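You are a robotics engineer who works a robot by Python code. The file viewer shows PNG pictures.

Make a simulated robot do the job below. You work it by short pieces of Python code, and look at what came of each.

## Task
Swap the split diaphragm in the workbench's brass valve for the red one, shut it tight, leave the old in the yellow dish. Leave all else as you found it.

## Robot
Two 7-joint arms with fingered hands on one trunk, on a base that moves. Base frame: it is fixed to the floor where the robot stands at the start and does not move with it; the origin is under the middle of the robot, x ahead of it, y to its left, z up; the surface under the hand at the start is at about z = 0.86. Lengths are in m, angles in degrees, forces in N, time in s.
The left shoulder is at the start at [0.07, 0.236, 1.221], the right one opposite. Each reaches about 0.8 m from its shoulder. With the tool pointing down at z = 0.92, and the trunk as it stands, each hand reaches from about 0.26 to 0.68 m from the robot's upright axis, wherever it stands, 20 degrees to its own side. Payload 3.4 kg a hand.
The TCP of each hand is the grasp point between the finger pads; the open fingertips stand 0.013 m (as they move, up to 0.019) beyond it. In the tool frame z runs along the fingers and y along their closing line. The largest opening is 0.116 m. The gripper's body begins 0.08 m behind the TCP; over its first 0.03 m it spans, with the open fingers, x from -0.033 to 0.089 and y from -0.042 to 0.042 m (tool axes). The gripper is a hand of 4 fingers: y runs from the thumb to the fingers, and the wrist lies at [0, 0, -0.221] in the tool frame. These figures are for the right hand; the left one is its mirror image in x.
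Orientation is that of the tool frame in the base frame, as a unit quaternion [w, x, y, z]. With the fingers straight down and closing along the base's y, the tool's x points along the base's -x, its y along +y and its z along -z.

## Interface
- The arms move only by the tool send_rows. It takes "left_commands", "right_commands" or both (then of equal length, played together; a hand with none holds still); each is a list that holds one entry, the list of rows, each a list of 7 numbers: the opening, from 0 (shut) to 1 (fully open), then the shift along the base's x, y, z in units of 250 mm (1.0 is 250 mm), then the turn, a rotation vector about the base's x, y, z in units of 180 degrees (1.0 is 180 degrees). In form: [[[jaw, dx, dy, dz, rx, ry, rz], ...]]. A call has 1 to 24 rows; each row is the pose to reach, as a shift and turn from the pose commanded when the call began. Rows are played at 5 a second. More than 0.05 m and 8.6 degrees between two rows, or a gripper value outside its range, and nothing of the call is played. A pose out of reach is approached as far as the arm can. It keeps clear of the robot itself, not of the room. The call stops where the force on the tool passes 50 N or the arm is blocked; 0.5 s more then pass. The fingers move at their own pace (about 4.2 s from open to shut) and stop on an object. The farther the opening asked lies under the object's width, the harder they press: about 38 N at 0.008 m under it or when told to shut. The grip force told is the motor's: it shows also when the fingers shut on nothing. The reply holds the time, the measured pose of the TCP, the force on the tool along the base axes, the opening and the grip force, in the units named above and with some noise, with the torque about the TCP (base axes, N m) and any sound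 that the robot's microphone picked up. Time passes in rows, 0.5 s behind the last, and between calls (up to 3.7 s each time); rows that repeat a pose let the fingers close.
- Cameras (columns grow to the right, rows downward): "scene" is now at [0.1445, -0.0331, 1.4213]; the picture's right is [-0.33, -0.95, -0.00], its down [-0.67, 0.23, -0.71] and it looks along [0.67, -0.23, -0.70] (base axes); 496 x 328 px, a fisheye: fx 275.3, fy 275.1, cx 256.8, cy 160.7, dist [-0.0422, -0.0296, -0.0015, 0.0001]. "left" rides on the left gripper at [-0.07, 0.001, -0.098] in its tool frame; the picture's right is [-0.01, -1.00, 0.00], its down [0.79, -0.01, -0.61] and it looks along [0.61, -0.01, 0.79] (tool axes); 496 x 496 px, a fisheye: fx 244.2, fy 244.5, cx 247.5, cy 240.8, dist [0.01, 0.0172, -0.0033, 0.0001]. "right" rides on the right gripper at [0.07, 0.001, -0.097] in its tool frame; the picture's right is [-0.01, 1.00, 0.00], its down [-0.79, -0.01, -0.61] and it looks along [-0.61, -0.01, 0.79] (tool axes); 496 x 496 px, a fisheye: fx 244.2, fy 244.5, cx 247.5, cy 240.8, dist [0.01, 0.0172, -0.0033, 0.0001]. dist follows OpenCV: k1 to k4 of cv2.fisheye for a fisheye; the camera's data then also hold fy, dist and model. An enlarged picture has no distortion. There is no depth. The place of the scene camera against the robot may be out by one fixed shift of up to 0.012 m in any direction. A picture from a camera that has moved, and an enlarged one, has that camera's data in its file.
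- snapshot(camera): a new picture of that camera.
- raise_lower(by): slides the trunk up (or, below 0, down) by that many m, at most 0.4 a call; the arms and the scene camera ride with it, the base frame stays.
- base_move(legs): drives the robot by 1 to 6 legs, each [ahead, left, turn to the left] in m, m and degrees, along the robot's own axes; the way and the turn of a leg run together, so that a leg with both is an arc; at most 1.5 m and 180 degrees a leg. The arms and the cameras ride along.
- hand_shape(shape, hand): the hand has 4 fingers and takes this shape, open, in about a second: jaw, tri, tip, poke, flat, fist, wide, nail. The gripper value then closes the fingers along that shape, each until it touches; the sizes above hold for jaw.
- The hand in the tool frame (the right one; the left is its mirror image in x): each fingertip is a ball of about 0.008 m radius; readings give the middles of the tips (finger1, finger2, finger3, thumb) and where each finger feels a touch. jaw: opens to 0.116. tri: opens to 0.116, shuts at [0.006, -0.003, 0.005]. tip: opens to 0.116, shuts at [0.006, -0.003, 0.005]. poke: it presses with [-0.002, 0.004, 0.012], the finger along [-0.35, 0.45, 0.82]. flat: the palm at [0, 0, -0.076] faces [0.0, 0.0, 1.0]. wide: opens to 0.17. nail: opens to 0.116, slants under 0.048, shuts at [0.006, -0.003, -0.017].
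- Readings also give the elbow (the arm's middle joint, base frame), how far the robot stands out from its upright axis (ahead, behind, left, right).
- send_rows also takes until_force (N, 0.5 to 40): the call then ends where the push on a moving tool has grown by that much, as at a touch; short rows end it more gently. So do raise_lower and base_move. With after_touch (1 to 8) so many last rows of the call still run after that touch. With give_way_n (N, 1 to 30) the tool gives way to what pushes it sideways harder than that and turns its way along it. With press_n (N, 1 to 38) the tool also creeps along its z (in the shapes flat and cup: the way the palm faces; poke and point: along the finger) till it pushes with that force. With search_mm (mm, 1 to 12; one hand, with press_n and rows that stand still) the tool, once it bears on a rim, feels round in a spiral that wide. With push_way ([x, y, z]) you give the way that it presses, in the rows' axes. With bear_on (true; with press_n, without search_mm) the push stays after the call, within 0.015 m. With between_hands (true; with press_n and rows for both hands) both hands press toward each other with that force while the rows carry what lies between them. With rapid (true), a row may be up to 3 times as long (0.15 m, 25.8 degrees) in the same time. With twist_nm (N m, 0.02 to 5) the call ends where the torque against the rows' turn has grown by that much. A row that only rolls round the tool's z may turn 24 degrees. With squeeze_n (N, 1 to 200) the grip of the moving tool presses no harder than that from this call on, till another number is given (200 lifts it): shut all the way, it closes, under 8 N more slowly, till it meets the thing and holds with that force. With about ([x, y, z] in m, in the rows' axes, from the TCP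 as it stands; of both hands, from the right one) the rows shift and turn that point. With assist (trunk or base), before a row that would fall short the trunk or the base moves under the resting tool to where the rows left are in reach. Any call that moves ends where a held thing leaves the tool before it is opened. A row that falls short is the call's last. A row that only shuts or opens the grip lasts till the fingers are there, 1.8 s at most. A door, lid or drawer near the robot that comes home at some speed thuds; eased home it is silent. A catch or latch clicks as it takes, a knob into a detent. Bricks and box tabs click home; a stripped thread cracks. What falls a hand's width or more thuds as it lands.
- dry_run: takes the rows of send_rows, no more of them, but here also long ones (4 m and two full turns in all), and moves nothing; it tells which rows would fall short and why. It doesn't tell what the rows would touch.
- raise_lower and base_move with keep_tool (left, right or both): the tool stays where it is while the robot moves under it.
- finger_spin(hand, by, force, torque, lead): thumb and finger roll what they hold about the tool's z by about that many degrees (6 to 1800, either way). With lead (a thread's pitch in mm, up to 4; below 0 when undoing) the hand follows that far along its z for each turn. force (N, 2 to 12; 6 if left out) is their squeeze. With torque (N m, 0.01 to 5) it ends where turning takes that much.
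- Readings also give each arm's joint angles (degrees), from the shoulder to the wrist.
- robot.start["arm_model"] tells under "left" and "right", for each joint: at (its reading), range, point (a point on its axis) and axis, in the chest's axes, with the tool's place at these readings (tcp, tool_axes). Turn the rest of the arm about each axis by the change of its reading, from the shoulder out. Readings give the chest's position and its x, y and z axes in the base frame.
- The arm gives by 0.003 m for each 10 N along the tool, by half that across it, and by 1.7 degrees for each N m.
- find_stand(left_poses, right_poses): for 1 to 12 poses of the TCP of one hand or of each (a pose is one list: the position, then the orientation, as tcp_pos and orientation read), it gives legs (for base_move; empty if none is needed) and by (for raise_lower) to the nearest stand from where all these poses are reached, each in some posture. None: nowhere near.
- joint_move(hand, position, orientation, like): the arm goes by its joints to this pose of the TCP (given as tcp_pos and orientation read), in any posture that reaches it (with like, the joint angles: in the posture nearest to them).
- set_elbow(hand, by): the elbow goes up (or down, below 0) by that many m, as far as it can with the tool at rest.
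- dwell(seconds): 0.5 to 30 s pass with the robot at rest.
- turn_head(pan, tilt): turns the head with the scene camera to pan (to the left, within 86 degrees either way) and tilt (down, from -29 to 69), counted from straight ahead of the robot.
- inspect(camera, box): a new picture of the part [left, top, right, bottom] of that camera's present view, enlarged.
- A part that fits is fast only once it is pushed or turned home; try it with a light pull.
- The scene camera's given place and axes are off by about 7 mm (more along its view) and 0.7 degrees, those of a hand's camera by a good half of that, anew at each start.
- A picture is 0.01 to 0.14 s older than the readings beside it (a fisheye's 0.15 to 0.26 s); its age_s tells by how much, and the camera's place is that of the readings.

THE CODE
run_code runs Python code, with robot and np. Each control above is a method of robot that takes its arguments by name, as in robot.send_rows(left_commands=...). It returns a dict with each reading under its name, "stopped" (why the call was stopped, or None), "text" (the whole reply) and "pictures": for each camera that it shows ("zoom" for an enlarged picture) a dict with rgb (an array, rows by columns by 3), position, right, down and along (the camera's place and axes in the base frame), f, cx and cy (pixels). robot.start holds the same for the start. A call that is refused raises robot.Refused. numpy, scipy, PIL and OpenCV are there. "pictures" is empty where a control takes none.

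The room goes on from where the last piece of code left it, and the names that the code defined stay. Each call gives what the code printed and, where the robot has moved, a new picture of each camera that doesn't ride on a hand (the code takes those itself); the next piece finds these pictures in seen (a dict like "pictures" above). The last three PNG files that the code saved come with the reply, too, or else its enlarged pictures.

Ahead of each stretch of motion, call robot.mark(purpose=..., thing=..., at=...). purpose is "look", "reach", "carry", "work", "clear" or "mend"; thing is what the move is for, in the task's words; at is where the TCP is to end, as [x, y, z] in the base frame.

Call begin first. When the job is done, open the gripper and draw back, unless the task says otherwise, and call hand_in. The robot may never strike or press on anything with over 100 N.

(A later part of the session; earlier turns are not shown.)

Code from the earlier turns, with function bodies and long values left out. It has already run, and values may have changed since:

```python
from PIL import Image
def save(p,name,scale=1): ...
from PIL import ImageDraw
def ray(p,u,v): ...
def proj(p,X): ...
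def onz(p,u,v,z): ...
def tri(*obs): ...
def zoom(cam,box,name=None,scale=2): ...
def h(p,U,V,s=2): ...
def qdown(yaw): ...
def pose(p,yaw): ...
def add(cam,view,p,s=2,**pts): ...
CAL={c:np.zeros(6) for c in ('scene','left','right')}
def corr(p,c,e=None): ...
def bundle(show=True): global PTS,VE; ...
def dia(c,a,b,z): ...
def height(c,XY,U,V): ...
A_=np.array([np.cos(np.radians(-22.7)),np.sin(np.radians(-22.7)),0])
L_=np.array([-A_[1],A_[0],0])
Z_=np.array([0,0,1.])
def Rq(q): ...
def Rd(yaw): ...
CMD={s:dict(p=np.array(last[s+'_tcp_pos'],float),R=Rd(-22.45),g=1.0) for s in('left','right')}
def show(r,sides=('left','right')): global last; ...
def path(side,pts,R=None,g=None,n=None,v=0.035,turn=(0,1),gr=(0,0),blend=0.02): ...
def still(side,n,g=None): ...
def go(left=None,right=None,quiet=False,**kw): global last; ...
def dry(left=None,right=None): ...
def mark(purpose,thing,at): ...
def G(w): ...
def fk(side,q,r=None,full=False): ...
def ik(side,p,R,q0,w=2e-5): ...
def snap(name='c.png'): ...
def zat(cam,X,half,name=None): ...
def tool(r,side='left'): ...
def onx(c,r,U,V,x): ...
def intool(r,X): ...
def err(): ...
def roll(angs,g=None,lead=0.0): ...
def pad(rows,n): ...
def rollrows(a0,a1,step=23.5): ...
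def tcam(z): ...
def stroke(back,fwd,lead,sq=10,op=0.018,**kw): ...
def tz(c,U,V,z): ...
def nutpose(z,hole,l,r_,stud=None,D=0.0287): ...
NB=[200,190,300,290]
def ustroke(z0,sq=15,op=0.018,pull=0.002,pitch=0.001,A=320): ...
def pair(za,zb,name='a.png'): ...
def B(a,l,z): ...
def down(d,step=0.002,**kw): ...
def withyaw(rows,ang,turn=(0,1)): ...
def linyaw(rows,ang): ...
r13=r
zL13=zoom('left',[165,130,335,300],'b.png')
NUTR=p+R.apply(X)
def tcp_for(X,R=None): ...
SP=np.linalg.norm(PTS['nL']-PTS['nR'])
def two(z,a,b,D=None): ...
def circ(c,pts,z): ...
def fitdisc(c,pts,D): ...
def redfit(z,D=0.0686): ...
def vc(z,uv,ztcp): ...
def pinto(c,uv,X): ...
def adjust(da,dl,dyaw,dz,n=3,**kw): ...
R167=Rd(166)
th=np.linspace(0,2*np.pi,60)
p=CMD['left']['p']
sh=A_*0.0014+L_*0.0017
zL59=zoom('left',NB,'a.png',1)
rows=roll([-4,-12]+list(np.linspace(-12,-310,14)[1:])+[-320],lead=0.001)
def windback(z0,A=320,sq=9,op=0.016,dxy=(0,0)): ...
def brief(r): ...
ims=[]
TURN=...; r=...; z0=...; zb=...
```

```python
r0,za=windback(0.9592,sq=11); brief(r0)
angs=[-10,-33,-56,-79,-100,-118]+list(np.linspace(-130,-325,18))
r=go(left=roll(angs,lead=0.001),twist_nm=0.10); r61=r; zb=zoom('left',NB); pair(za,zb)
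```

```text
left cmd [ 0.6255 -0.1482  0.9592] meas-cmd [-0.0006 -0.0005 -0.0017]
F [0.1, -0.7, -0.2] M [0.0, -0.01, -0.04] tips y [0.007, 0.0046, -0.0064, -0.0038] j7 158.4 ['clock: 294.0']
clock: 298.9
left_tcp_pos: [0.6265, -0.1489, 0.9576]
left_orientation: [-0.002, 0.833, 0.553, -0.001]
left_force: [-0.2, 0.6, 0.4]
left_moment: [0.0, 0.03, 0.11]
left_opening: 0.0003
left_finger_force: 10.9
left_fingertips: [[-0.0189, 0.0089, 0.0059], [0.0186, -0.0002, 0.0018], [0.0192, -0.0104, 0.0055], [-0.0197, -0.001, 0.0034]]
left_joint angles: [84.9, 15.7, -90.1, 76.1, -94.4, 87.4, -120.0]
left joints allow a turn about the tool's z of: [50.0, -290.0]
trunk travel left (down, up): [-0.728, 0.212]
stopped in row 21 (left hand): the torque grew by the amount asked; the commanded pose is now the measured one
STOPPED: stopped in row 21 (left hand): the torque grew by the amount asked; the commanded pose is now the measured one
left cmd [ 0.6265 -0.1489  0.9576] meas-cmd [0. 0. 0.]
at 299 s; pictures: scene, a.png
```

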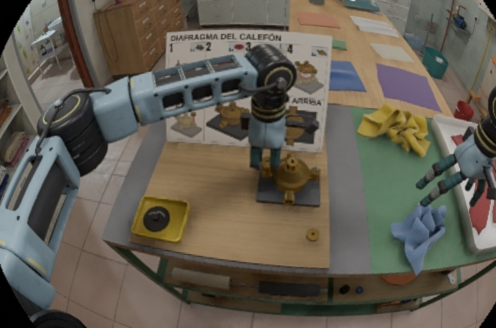

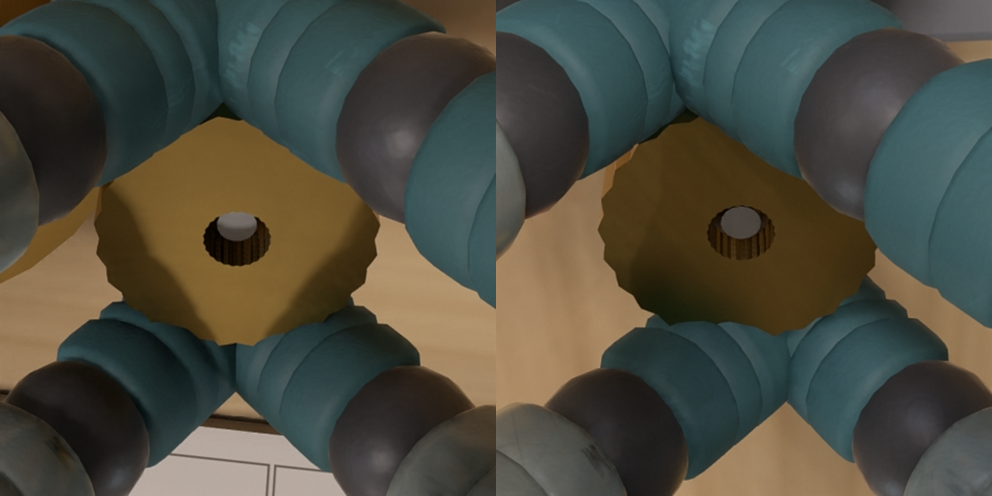

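```python
p=CMD['left']['p']; NLcmd=p.copy()
mark('clear','left nut of the brass valve',p+Z_*0.035)
r=go(left=still('left',1,G(0.017)),quiet=True); r62=r; zL62=zoom('left',NB,'a.png')
r=go(left=path('left',[p+Z_*0.035],n=4),quiet=True)
tgt=np.r_[NUTR[:2],0.885]+np.array([0.0012,0.001,0])
mark('reach','right nut of the brass valve',tgt)
p=CMD['left']['p']; RN=Rd(30)
rows=path('left',[p+Z_*0.02,np.r_[tgt[:2],1.01],tgt+Z_*0.018],blend=0.05,n=19,g=G(0.022),R=RN)
rv=np.array(rows[-1][4:]); w_=np.ones(19); w_[0]=w_[-1]=0.5; e=np.cumsum(w_)/w_.sum()
for w,k in zip(rows,e): w[4:]=[float(x) for x in rv*k]
print(rv*180)
r=go(left=rows,quiet=True); r63=r
zL63=zoom('left',[175,140,335,300],'b.png')
```

```text
left cmd [ 0.6265 -0.1489  0.9576] meas-cmd [ 0.0001 -0.0003  0.0003]
left cmd [ 0.6265 -0.1489  0.9926] meas-cmd [ 0.0001 -0.0004 -0.0005]
[  0.2236  -0.2522 142.8421]
left cmd [ 0.4741 -0.2015  0.903 ] meas-cmd [-0.0001 -0.0006 -0.0009]
at 305 s; pictures: scene, a.png, b.png
```

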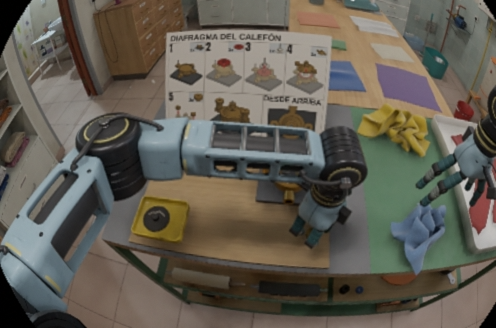

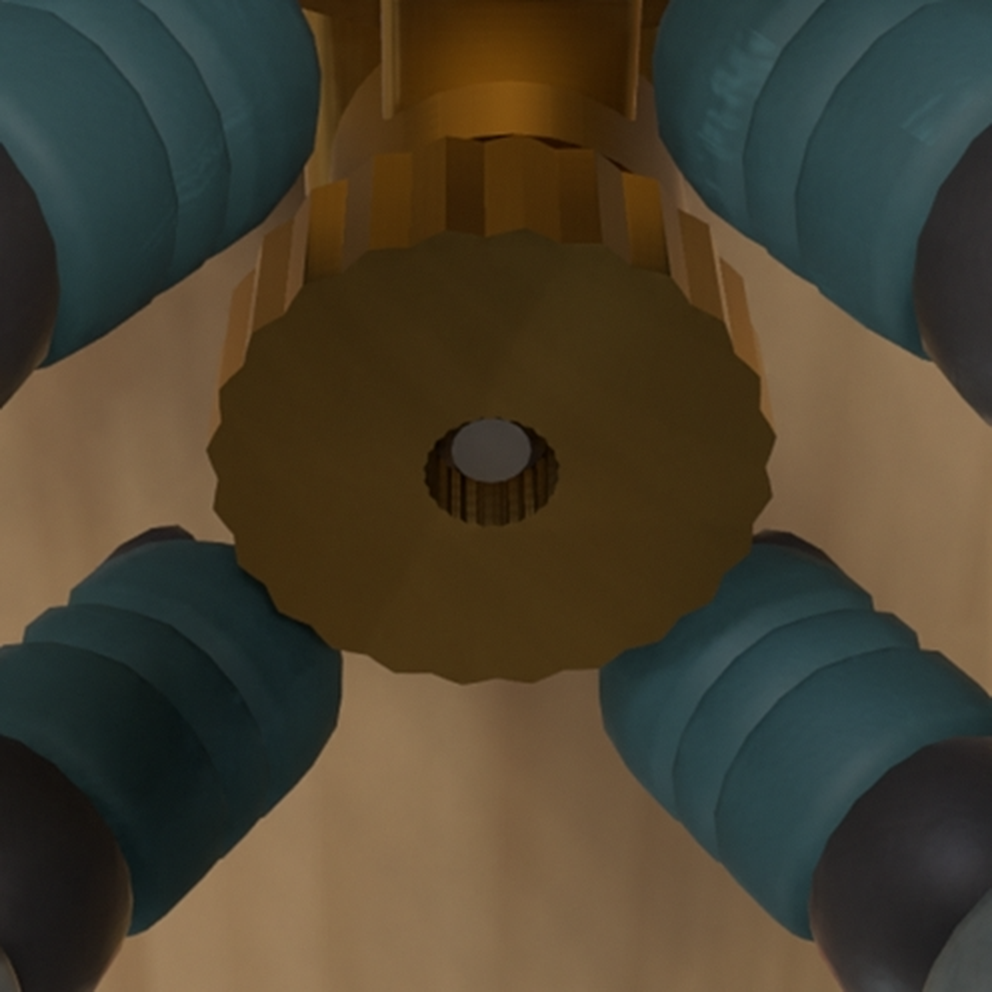

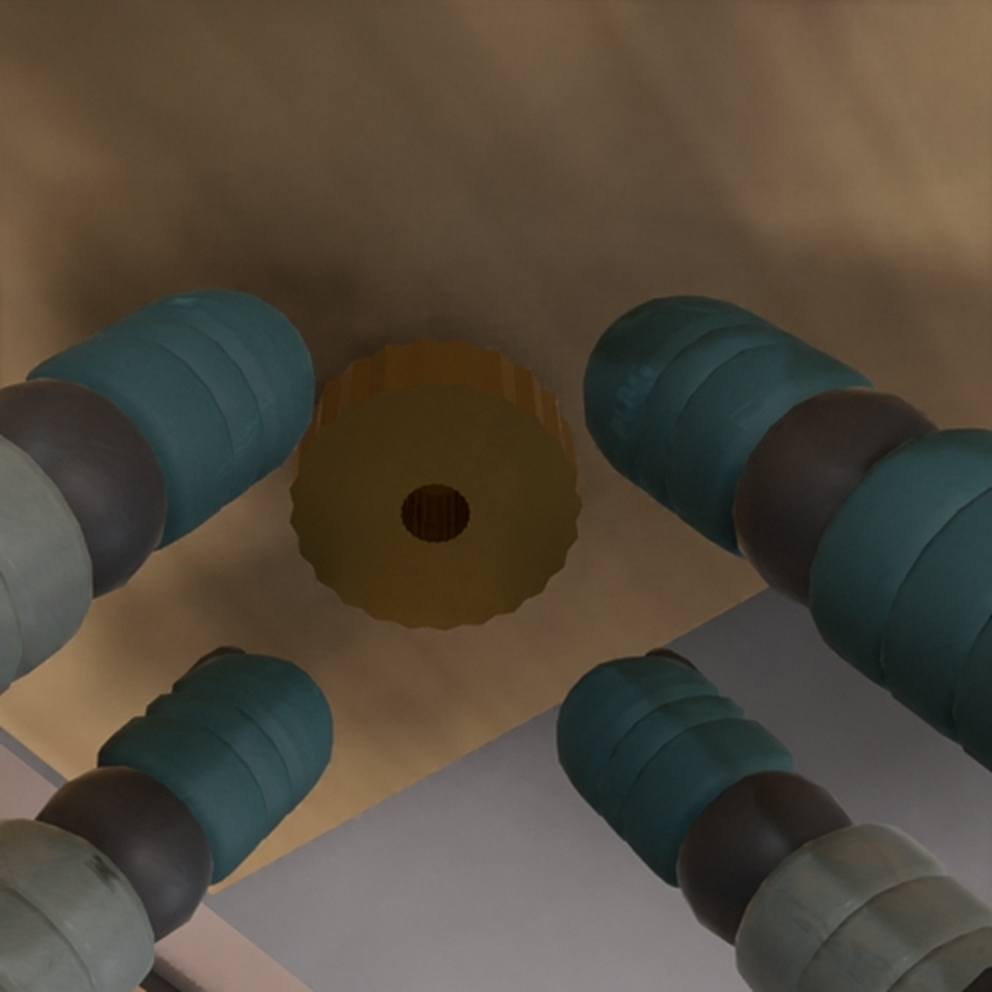

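```python
X,_=nutpose(zL63,(435.5,513),(289,507),(582,509)); X2=tz(tcam(zL63),435.5,513,0.9024-0.8865); print(X,X2)
Xm=(X+2*X2)/3; sh=RN.apply(np.r_[Xm[:2]-np.array([0,0.0002]),0]); dz=-(Xm[2]+0.0028); print(sh,dz)
t=CMD['left']['p']+sh+Z_*dz
r=go(left=path('left',[t+Z_*0.012,t],n=6,blend=0.004,g=G(0.018)),until_force=2.5,quiet=True)
r=go(left=still('left',3,0),squeeze_n=9); r64=r; zL64=zoom('left',NB,'a.png')
```

```text
[0.0017 0.0006 0.016 ] [0.0017 0.0006 0.0159]
[-0.0016 -0.0005  0.    ] -0.018718623535109603
left cmd [ 0.4724 -0.202   0.8843] meas-cmd [-0.0011 -0.0009  0.0007]
clock: 308.6
left_tcp_pos: [0.4713, -0.2029, 0.8848]
left_orientation: [0.002, -0.257, 0.966, 0.002]
left_force: [-0.1, 0.3, -0.3]
left_mean force: [0.02, 0.07, 0.17]
left_moment: [0.05, -0.04, -0.03]
left_opening: 0.0009
left_finger_force: 8.8
left_fingertips: [[-0.0188, 0.007, 0.0041], [0.0191, 0.0057, 0.0043], [0.019, -0.0059, 0.0036], [-0.019, -0.0053, 0.0028]]
left_touch: [[-0.0149, 0.0048, 0.0034], [0.016, 0.0018, 0.0038], -, [-0.0156, -0.0022, 0.0027]]
left_joint angles: [76.2, 2.6, -96.0, 85.7, -103.5, 82.8, 47.0]
left joints allow a turn about the tool's z of: [220.0, -130.0]
trunk travel left (down, up): [-0.728, 0.212]
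STOPPED: None
left cmd [ 0.4724 -0.202   0.8843] meas-cmd [-0.0011 -0.0009  0.0005]
at 309 s; pictures: scene, a.png
```

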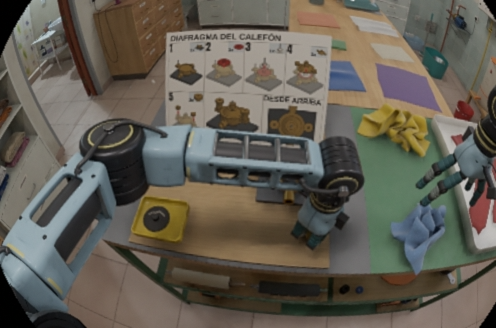

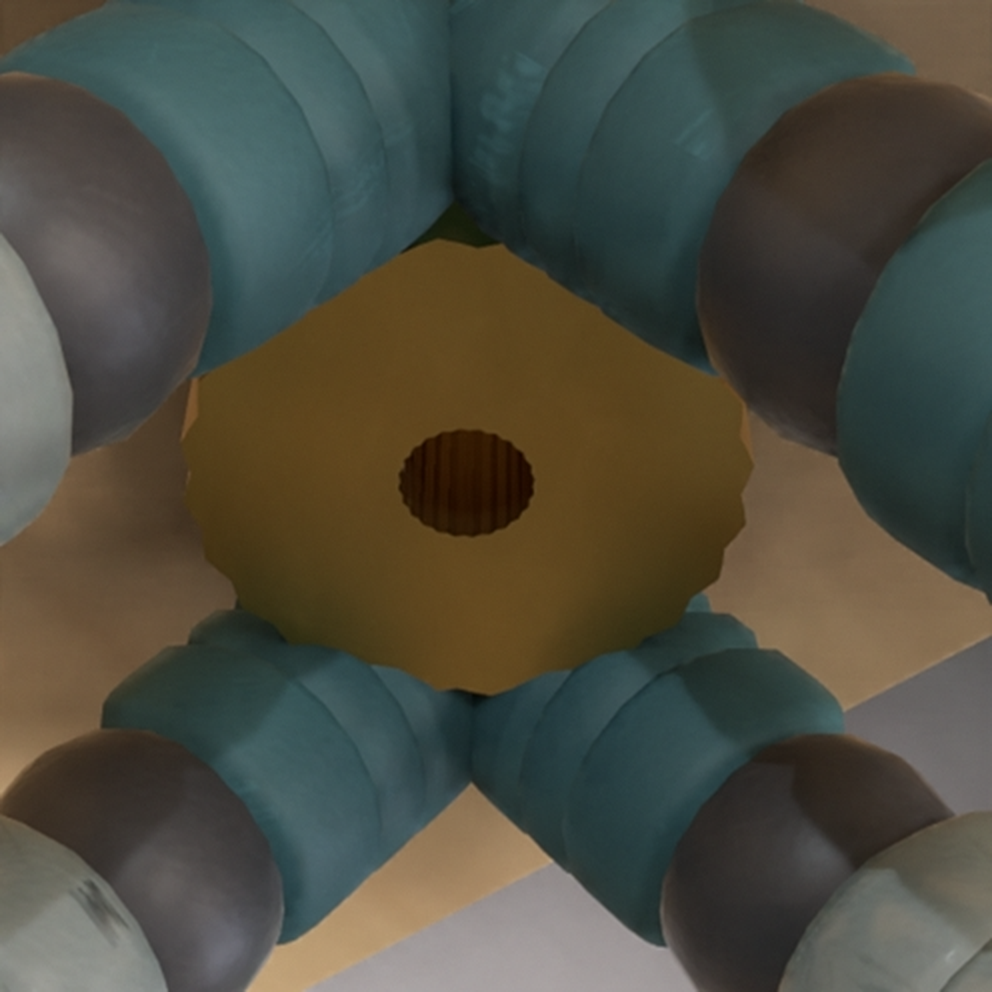

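```python
N,_=nutpose(zL64,(467,482.5),(182,470),(754,472)); print(N)
t=np.array([0.5857,-0.2453,0.9775])
mark('carry','right nut of the brass valve',np.r_[t[:2],0.961])
p=CMD['left']['p']
rows=path('left',[np.r_[p[:2],1.005],np.r_[t[:2],1.005],t],R=R167,blend=0.04,n=18)
rv=np.array(rows[-1][4:]); w_=np.ones(18); w_[0]=w_[-1]=0.4; e=np.cumsum(w_)/w_.sum()
for w,k in zip(rows,e): w[4:]=[float(x) for x in rv*k]
r=go(left=rows); r65=r
zf=zoom('left',[200,100,410,280],'a.png'); zS65=zat('scene',PTS['nR'],24,'b.png'); zR65=zat('right',PTS['nR']+Z_*0.005,22,'c.png'); zL65n=zoom('left',NB)
```

```text
[ 0.0001 -0.0002 -0.0037]
clock: 312.7
left_tcp_pos: [0.5874, -0.2463, 0.9778]
left_orientation: [0.002, 0.992, -0.125, -0.003]
left_force: [-0.2, 1.1, -0.3]
left_moment: [-0.03, 0.01, 0.0]
left_opening: 0.0009
left_finger_force: 9.4
left_fingertips: [[-0.0188, 0.007, 0.0041], [0.0191, 0.0057, 0.0043], [0.019, -0.0059, 0.0036], [-0.019, -0.0053, 0.0028]]
left_touch: [-, -, -, [-0.0162, -0.0011, 0.003]]
left_joint angles: [83.0, -6.2, -82.4, 54.5, -100.3, 92.3, 158.1]
left joints allow a turn about the tool's z of: [330.0, -10.0]
trunk travel left (down, up): [-0.728, 0.212]
STOPPED: None
left cmd [ 0.5857 -0.2453  0.9775] meas-cmd [ 0.0017 -0.001   0.0003]
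at 313 s; pictures: scene, a.png, b.png, c.png
```

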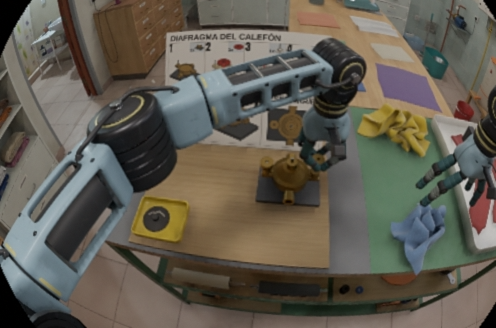

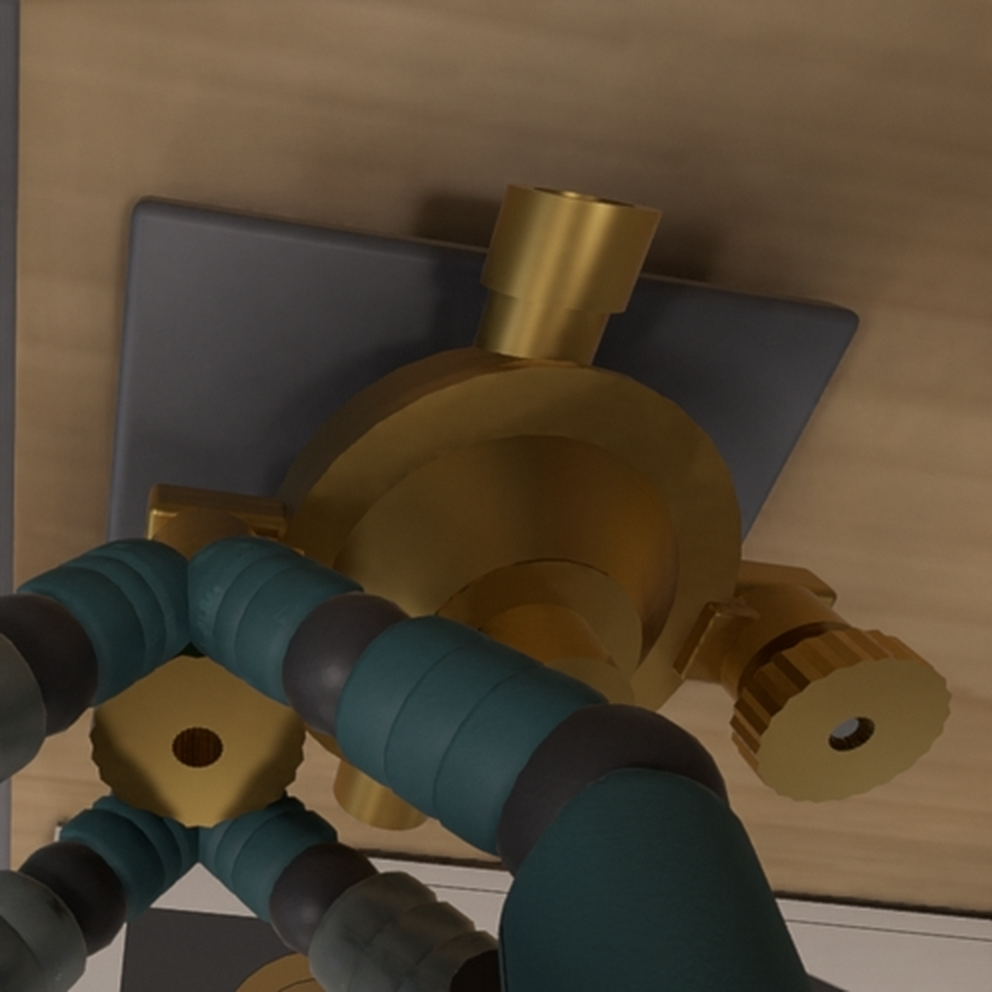

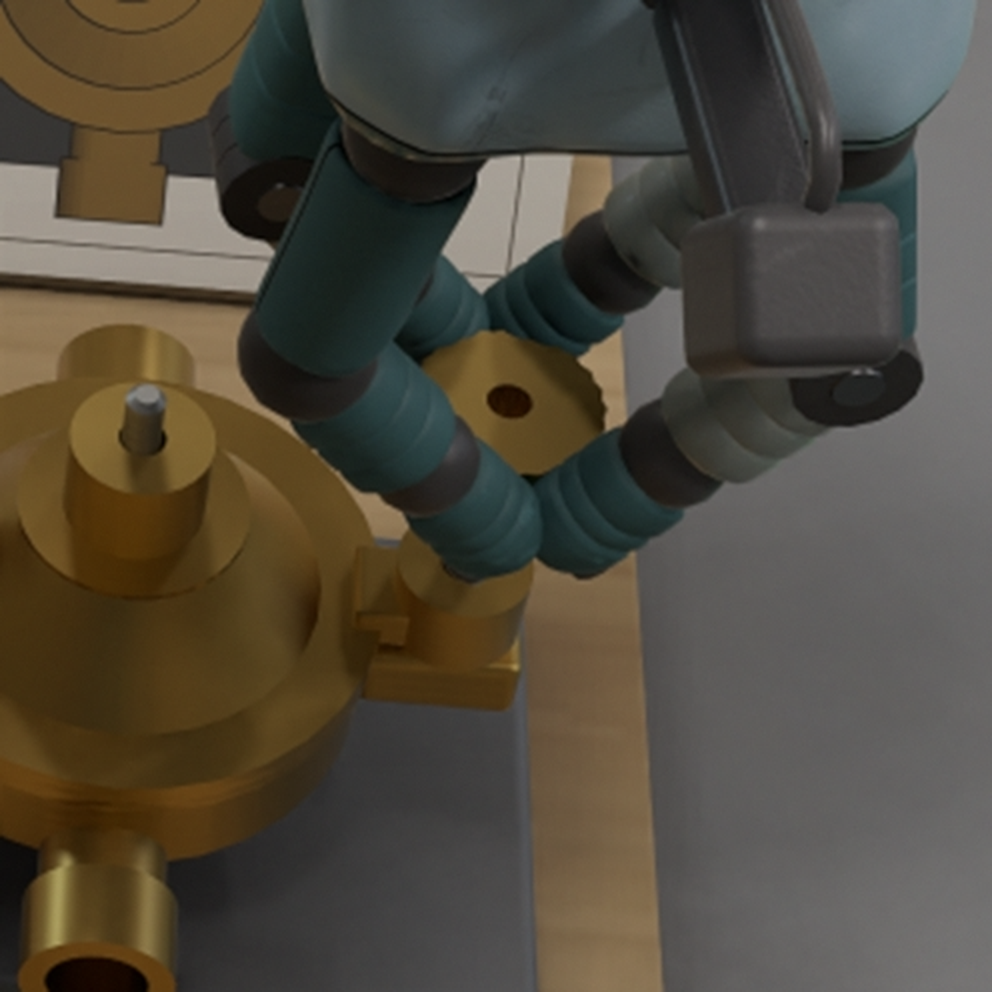

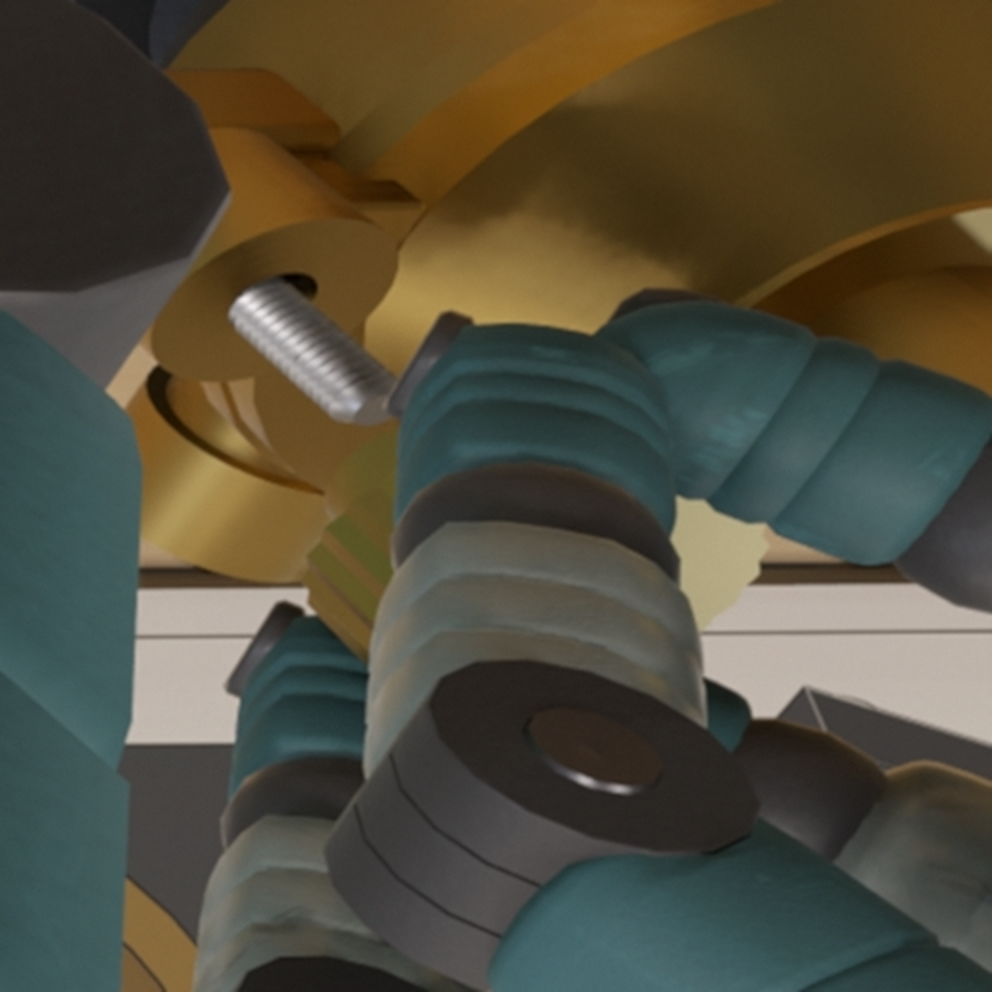

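```python
cs=pinto(corr(zS65,CAL['scene']),(492,465),np.r_[PTS['nR'][:2],0.9668])
for z in (0.981,0.982,0.983): X=onz(*h(cs,509,401),z)-PTS['nR']; print(z,X@A_,X@L_)
cr=pinto(corr(zR65,CAL['right']),(375,408),np.r_[PTS['nR'][:2],0.958])
im=Image.fromarray(zR65['rgb']).resize((992,992),Image.LANCZOS); dr=ImageDraw.Draw(im)
for zt,col in ((0.981,(255,0,0)),(0.983,(0,255,255))):
    X=onz(*h(cs,509,401),zt)
    for rad,z in ((0.0143,zt),(0.0143,zt-0.009)):
        P=np.c_[X[0]+rad*np.cos(th),X[1]+rad*np.sin(th),np.full(60,z)]; dr.line([tuple(q) for q in proj(cr,P)*2+.5],fill=col)
im.save('c.png')
c=tcam(zf); a,b=tz(c,170,198,0.1),tz(c,830,302,0.1); u=(b-a)/np.linalg.norm(b-a); print(u)
for zz in (0.018,0.019,0.020):
    S=tz(c,852,734,zz)-u*SP; d=R167.apply(N-S); print(zz,d@A_,d@L_)
```

```text
0.981 0.0008935852981613616 -0.0002893283229434675
0.982 3.617692659976644e-05 -0.00010301507370560206
0.983 -0.0008212314449618394 8.329817553228895e-05
[ 0.1201 -0.9928  0.    ]
0.018 0.0005763431884394114 -0.0019969589459557426
0.019 6.752628857521125e-06 -0.0030154604931393386
0.02 -0.0005628379307243692 -0.0040339620403229345
at 313 s; pictures: c.png
```

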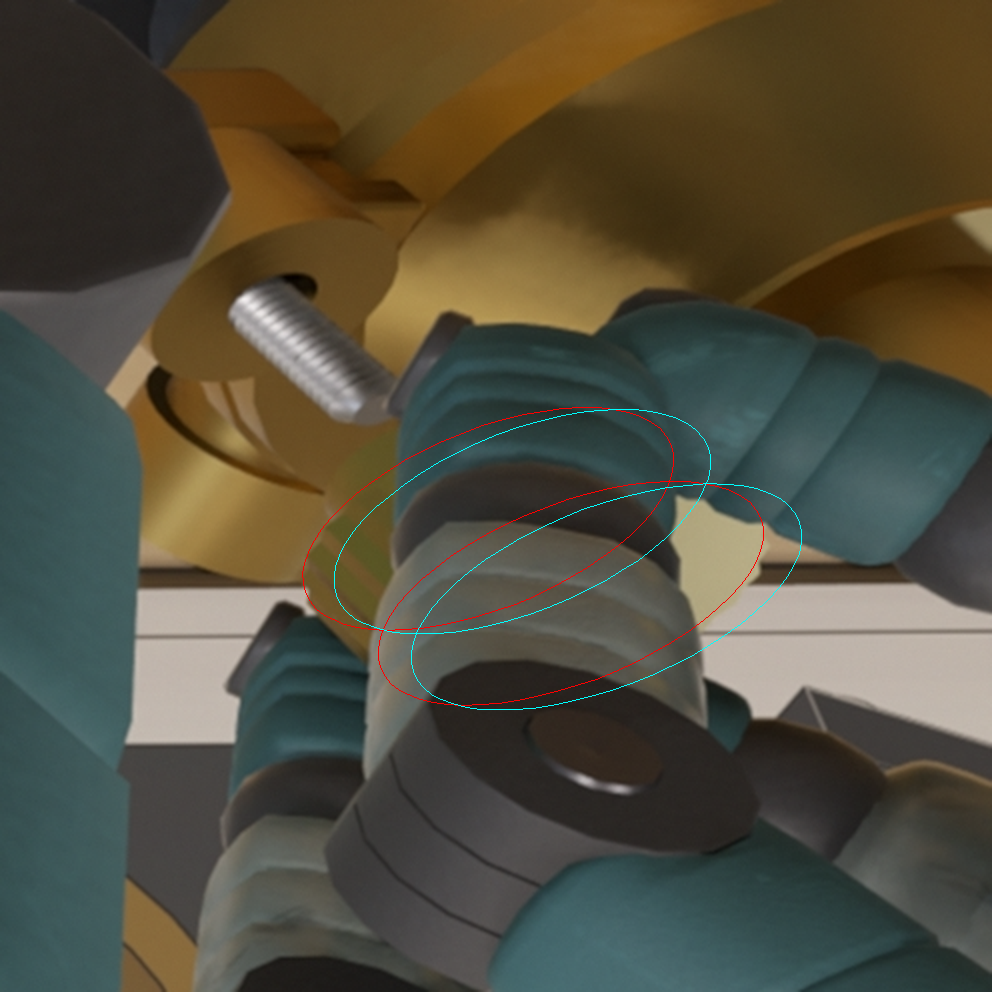

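```python
p=CMD['left']['p']; sh=-A_*0.0007+L_*0.0006
r=go(left=path('left',[p+sh-Z_*0.002,p+sh-Z_*0.021],n=12,blend=0.001),until_force=3); r66=r
zL66=zoom('left',NB,'a.png',1); zS66=zat('scene',PTS['nR'],24,'b.png',1)
```

```text
clock: 315.5
left_tcp_pos: [0.5837, -0.2455, 0.9609]
left_orientation: [0.002, 0.992, -0.126, -0.002]
left_force: [-0.7, 0.8, 0.5]
left_moment: [-0.01, -0.02, -0.02]
left_opening: 0.0003
left_finger_force: 9.0
left_fingertips: [[-0.0194, 0.0069, 0.0039], [0.0191, 0.0057, 0.0043], [0.019, -0.0059, 0.0036], [-0.019, -0.0053, 0.0028]]
left_touch: [-, -, -, [-0.0152, -0.0018, 0.0031]]
left_joint angles: [81.4, -6.1, -83.5, 54.5, -101.0, 90.7, 158.0]
left joints allow a turn about the tool's z of: [330.0, -10.0]
trunk travel left (down, up): [-0.728, 0.212]
stopped in row 12 (left hand): the force on the tool changed by as much as was asked; the commanded pose now lies on the row's line, as far along as the tool got
STOPPED: stopped in row 12 (left hand): the force on the tool changed by as much as was asked; the commanded pose now lies on the row's line, as far along as the tool got
left cmd [ 0.5837 -0.2455  0.9609] meas-cmd [0. 0. 0.]
Traceback (most recent call last):
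  File "code84", line 3, in <module>
    zL66=zoom('left',NB,'a.png',1); zS66=zat('scene',PTS['nR'],24,'b.png',1)
                                         ~~~^^^^^^^^^^^^^^^^^^^^^^^^^^^^^^^^
TypeError: zat() takes from 3 to 4 positional arguments but 5 were given
at 315 s; pictures: scene, a.png
```

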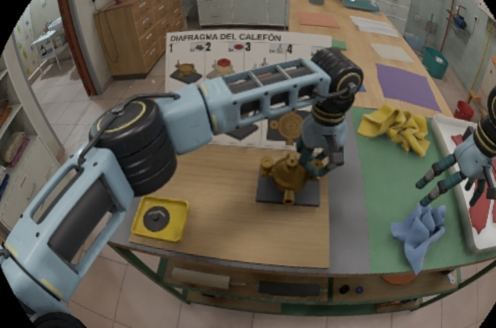

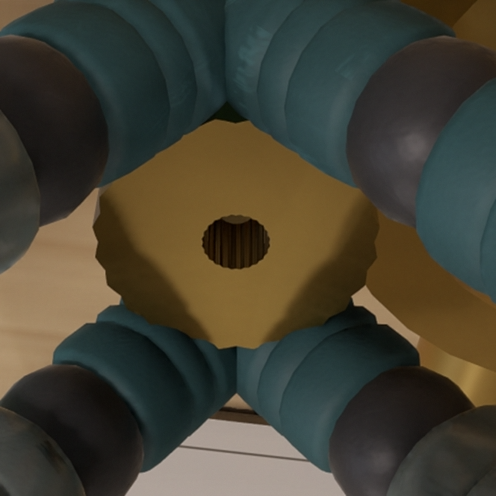

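```python
mark('work','right nut of the brass valve',np.r_[PTS['nR'][:2],0.958])
rows=roll([-4,-12]+list(np.linspace(-12,-310,14)[1:])+[-320],lead=0.001)
for i,w in enumerate(rows): w[3]-=0.001/0.25
r=go(left=rows,twist_nm=0.15,quiet=True); brief(r); zb=zoom('left',NB); ims=[np.vstack([zL66['rgb'],zb['rgb']])]
z0=0.9613
if not r['stopped']:
  for i in range(3):
    r0,za=windback(z0); brief(r0)
    if r0['stopped']: break
    r=go(left=roll(rollrows(0,-320),lead=0.001),twist_nm=0.12,quiet=True); brief(r); zb=zoom('left',NB); ims.append(np.vstack([za['rgb'],zb['rgb']]))
    z0-=0.00089
    if r['stopped']: break
Image.fromarray(np.hstack(ims)).save('a.png')
```

```text
left cmd [ 0.5837 -0.2455  0.959 ] meas-cmd [0.0014 0.0002 0.0003]
F [-0.7, -0.2, 1.9] M [-0.01, 0.01, 0.06] tips y [0.0069, 0.0047, -0.0059, -0.0053] j7 -161.3 ['clock: 319.2']
left cmd [ 0.5837 -0.2455  0.9613] meas-cmd [ 0.0017  0.0005 -0.0017]
F [-0.4, 0.9, -0.4] M [0.0, 0.02, 0.02] tips y [0.0078, 0.0078, -0.0047, -0.0053] j7 158.0 ['clock: 324.9']
left cmd [ 0.5837 -0.2455  0.9604] meas-cmd [ 0.0012  0.0002 -0.0016]
F [-2.0, -0.9, 0.5] M [0.0, -0.02, 0.01] tips y [0.0043, 0.0078, -0.0047, -0.0024] j7 -160.7 ['clock: 328.5']
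left cmd [ 0.5837 -0.2455  0.9604] meas-cmd [ 0.0004 -0.0006 -0.0007]
F [-1.3, -0.2, 0.8] M [-0.02, 0.0, 0.01] tips y [0.007, 0.0059, -0.0066, -0.0086] j7 158.4 ['clock: 334.1']
left cmd [ 0.5837 -0.2455  0.9595] meas-cmd [ 0.0007 -0.0011 -0.0005]
F [-1.2, -1.1, 0.2] M [-0.01, -0.02, 0.04] tips y [0.007, 0.0051, -0.0066, -0.0047] j7 -161.0 ['clock: 337.8']
left cmd [ 0.5837 -0.2455  0.9595] meas-cmd [ 0.0007 -0.0011 -0.0008]
F [-1.6, 0.1, -1.4] M [-0.03, 0.01, 0.03] tips y [0.007, 0.0074, -0.0065, -0.0061] j7 158.3 ['clock: 343.6']
left cmd [ 0.5837 -0.2455  0.9586] meas-cmd [ 0.0003 -0.0001 -0.0009]
F [-2.0, -1.3, -0.6] M [-0.04, 0.01, -0.02] tips y [0.005, 0.0059, -0.0065, -0.0018] j7 -161.2 ['clock: 347.2']
at 347 s; pictures: scene, a.png
```

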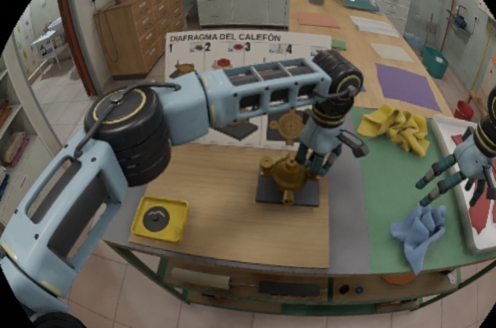

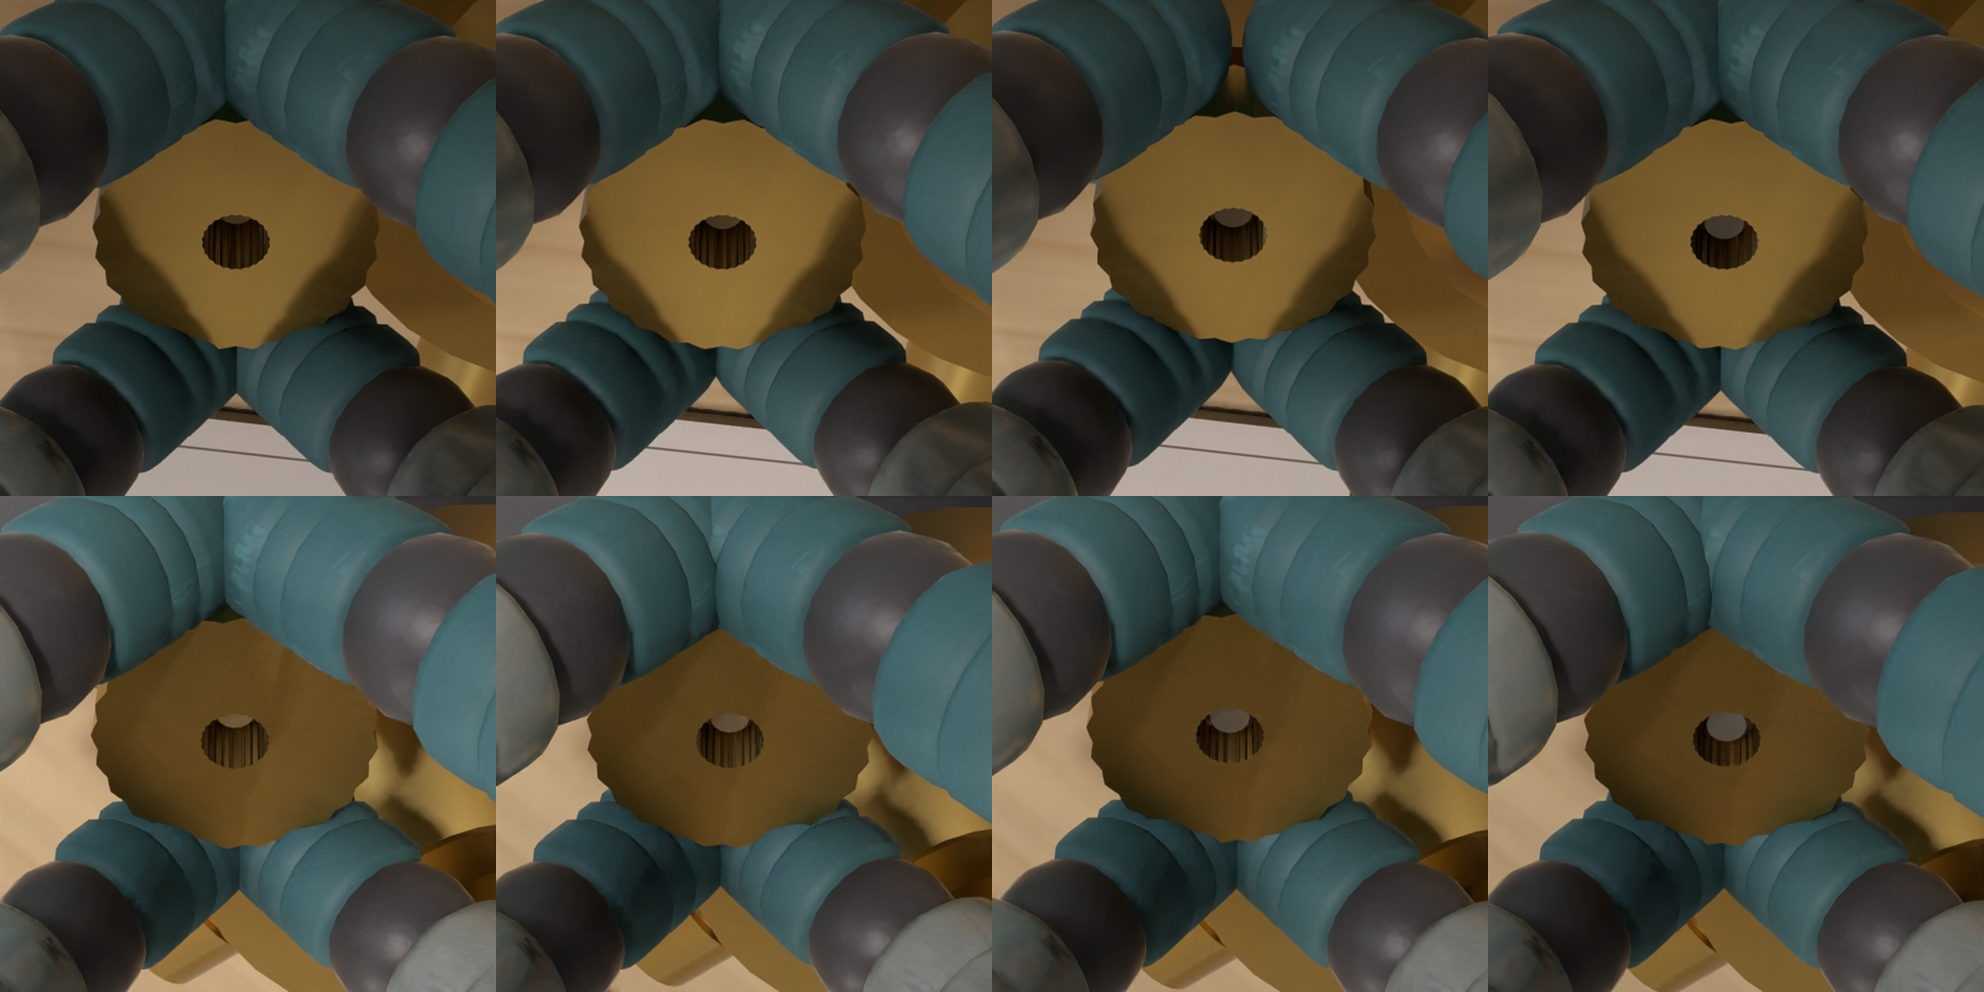

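```python
r0,za=windback(0.9586,sq=11,dxy=(-0.0006,-0.0002)); brief(r0)
angs=[-10,-33,-56,-79,-100,-118]+list(np.linspace(-130,-325,18))
r=go(left=roll(angs,lead=0.001),twist_nm=0.10); r67=r; zL67=zoom('left',NB); pair(za,zL67)
```

```text
left cmd [ 0.5831 -0.2457  0.9586] meas-cmd [ 0.0008 -0.0002 -0.0005]
F [0.7, 1.0, -1.1] M [-0.01, -0.02, 0.05] tips y [0.0059, 0.0059, -0.0065, -0.0067] j7 158.1 ['clock: 353.2']
clock: 357.9
left_tcp_pos: [0.5842, -0.2447, 0.958]
left_orientation: [0.001, 0.803, 0.596, 0.0]
left_force: [1.1, 2.6, 0.4]
left_moment: [-0.05, 0.0, 0.0]
left_opening: 0.0001
left_finger_force: 11.1
left_fingertips: [[-0.0191, 0.0095, 0.0059], [0.0185, 0.0011, 0.0033], [0.0195, -0.0067, 0.0045], [-0.0201, -0.0006, 0.0022]]
left_joint angles: [85.6, -5.8, -91.5, 55.1, -93.2, 86.4, -113.4]
left joints allow a turn about the tool's z of: [50.0, -290.0]
trunk travel left (down, up): [-0.729, 0.211]
stopped in row 21 (left hand): the torque grew by the amount asked; the commanded pose is now the measured one
STOPPED: stopped in row 21 (left hand): the torque grew by the amount asked; the commanded pose is now the measured one
left cmd [ 0.5842 -0.2447  0.958 ] meas-cmd [0. 0. 0.]
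at 358 s; pictures: scene, a.png
```

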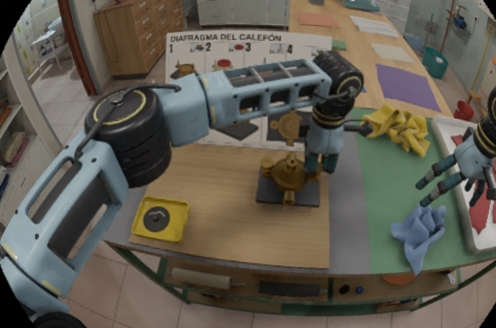

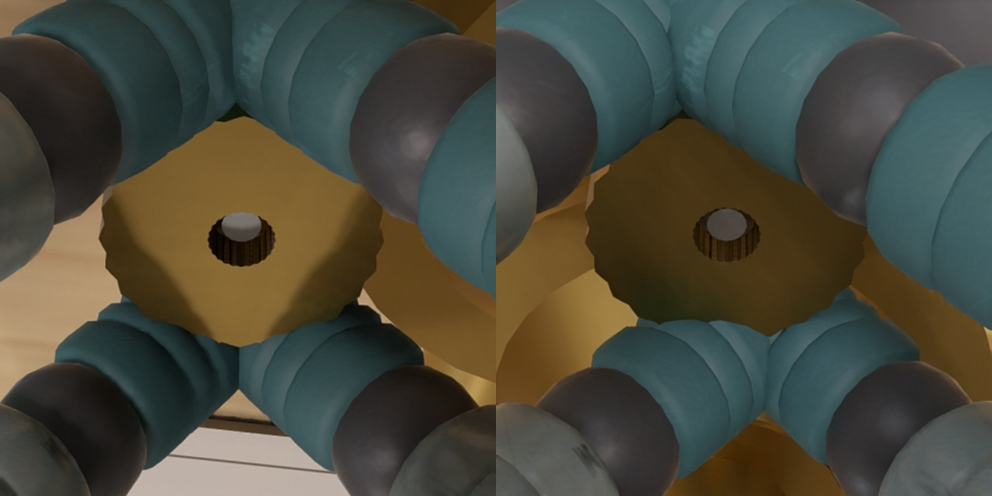

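```python
N,dep=nutpose(zL67,(2*(727-496),2*235),(2*(585-496),2*230),(2*(868-496),2*232),(2*(726.5-496),2*224.5)); print(N,dep)
c=CMD['left']; RT=Rd(-107); nutc=c['p']+c['R'].apply([0,N[1],0])
t=nutc-RT.apply([0.019,0.0004,0]); t[2]=c['p'][2]+0.0012
mark('reach','right nut of the brass valve',t)
r=go(left=still('left',1,G(0.038)),quiet=True); zR68=zat('right',PTS['nR'],18); zS68=zat('scene',PTS['nR'],16)
r=go(left=path('left',[t],R=RT,n=4),quiet=True); r68=r
zL68=zoom('left',[195,215,305,325],'a.png')
```

```text
[ 0.0002  0.0001 -0.0024] 0.0018113095424736048
left cmd [ 0.5842 -0.2447  0.958 ] meas-cmd [0.0005 0.0004 0.0002]
left cmd [ 0.5783 -0.2628  0.9592] meas-cmd [ 0.0001 -0.001  -0.0012]
at 361 s; pictures: scene, a.png
```

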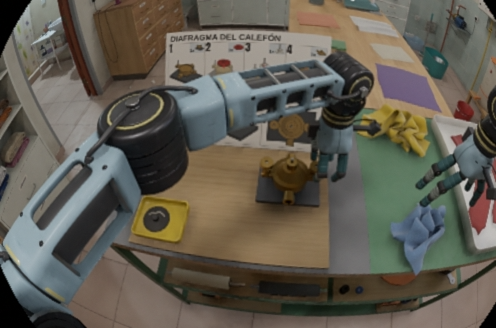

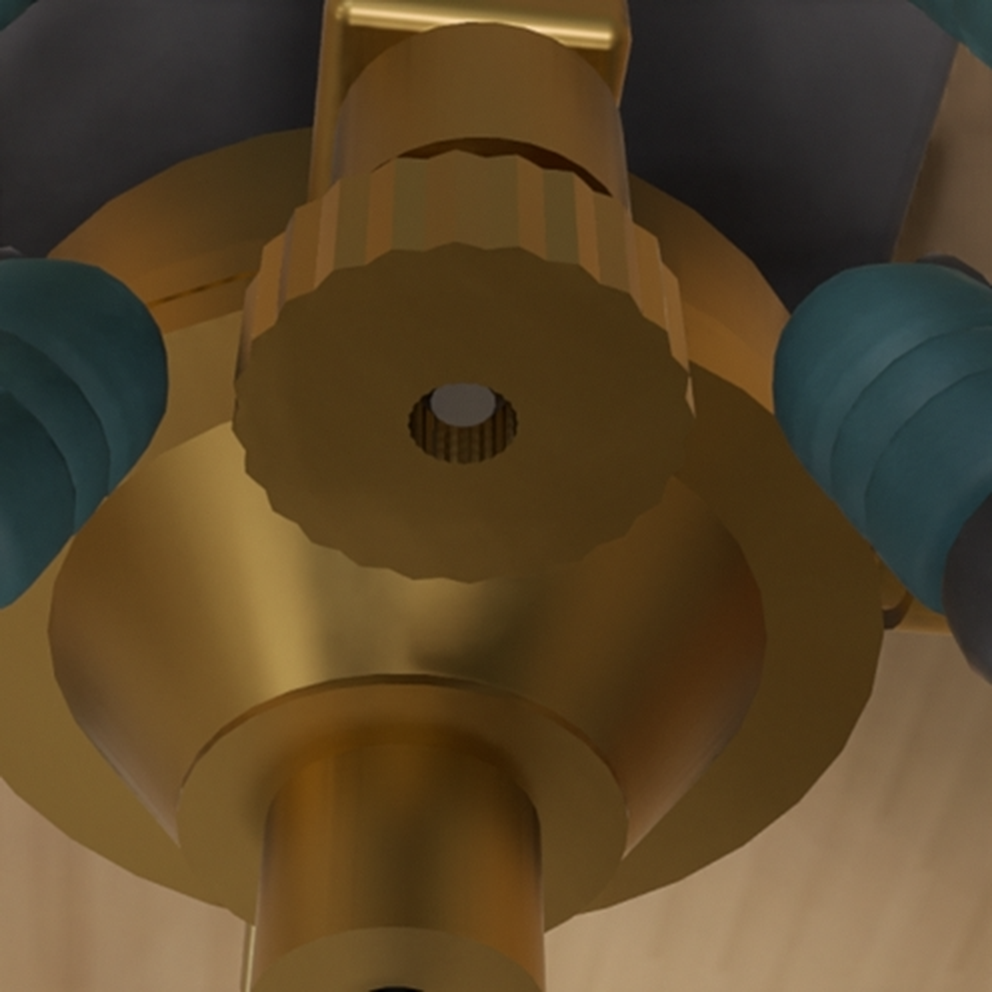

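```python
N,dep=nutpose(zL68,(463,423),(232,420),(695,416),(463,403.5)); print(N,dep)
def phase(z,N,teeth,R):
    c=tcam(z); a=[]
    for t_ in teeth:
        d=R.apply(tz(c,*t_,N[2])-N); a.append(np.arctan2(d[1],d[0])*24)
    return np.degrees(np.angle(np.mean(np.exp(1j*np.array(a)))))/24, np.round(np.degrees(a)/24%15,1)
print('phase now',phase(zL68,N,[(459,241),(471,583),(518,247),(400,248),(415,578),(342,268),(577,265),(633,297)],RT))
N13,_=nutpose(zL13,(483.5,521),(353,518),(615,520)); print('phase at start',phase(zL13,N13,[(489,403),(455,405),(523,409),(479,627),(511,624),(447,622)],tool(r13)[1]))
sh=RT.apply(np.r_[np.clip(N[:2]-np.array([0.019,0.0002]),-0.0012,0.0012),0]); print(sh)
r=go(left=pad(path('left',[CMD['left']['p']+sh+Z_*0.0008],n=2,g=0),6),squeeze_n=30); r69=r
za=zoom('left',[195,215,305,325]); save(za,'a.png',2)
```

```text
[ 0.0171  0.     -0.0032] 0.0017949478563258486
phase now (np.float64(-0.22898684651113577), array([14.5,  0.7,  0.6, 13.5,  0.8, 13.5,  0.6, 13.8]))
phase at start (np.float64(5.901114443265381), array([5.9, 5.1, 6.3, 6.1, 6.1, 5.9]))
[-0.0005 -0.0011  0.    ]
clock: 367.8
left_tcp_pos: [0.5793, -0.2637, 0.9593]
left_orientation: [0.001, 0.802, 0.598, 0.002]
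left_force: [1.0, 1.1, 0.7]
left_mean force: [0.05, 0.59, -0.32]
left_moment: [0.01, 0.02, 0.0]
left_opening: 0.0079
left_finger_force: 3.3
left_fingertips: [[-0.019, 0.0068, 0.0037], [0.0187, 0.0207, 0.0046], [0.0196, -0.0185, 0.0049], [-0.019, -0.0063, 0.004]]
left_touch: [-, [0.0179, 0.0135, 0.005], [0.0187, -0.0133, 0.0052], -]
left_joint angles: [85.6, -11.5, -91.4, 47.2, -93.0, 86.5, -115.3]
left joints allow a turn about the tool's z of: [50.0, -290.0]
trunk travel left (down, up): [-0.729, 0.211]
STOPPED: None
left cmd [ 0.5778 -0.2639  0.96  ] meas-cmd [ 0.0015  0.0002 -0.0007]
at 368 s; pictures: scene, a.png
```

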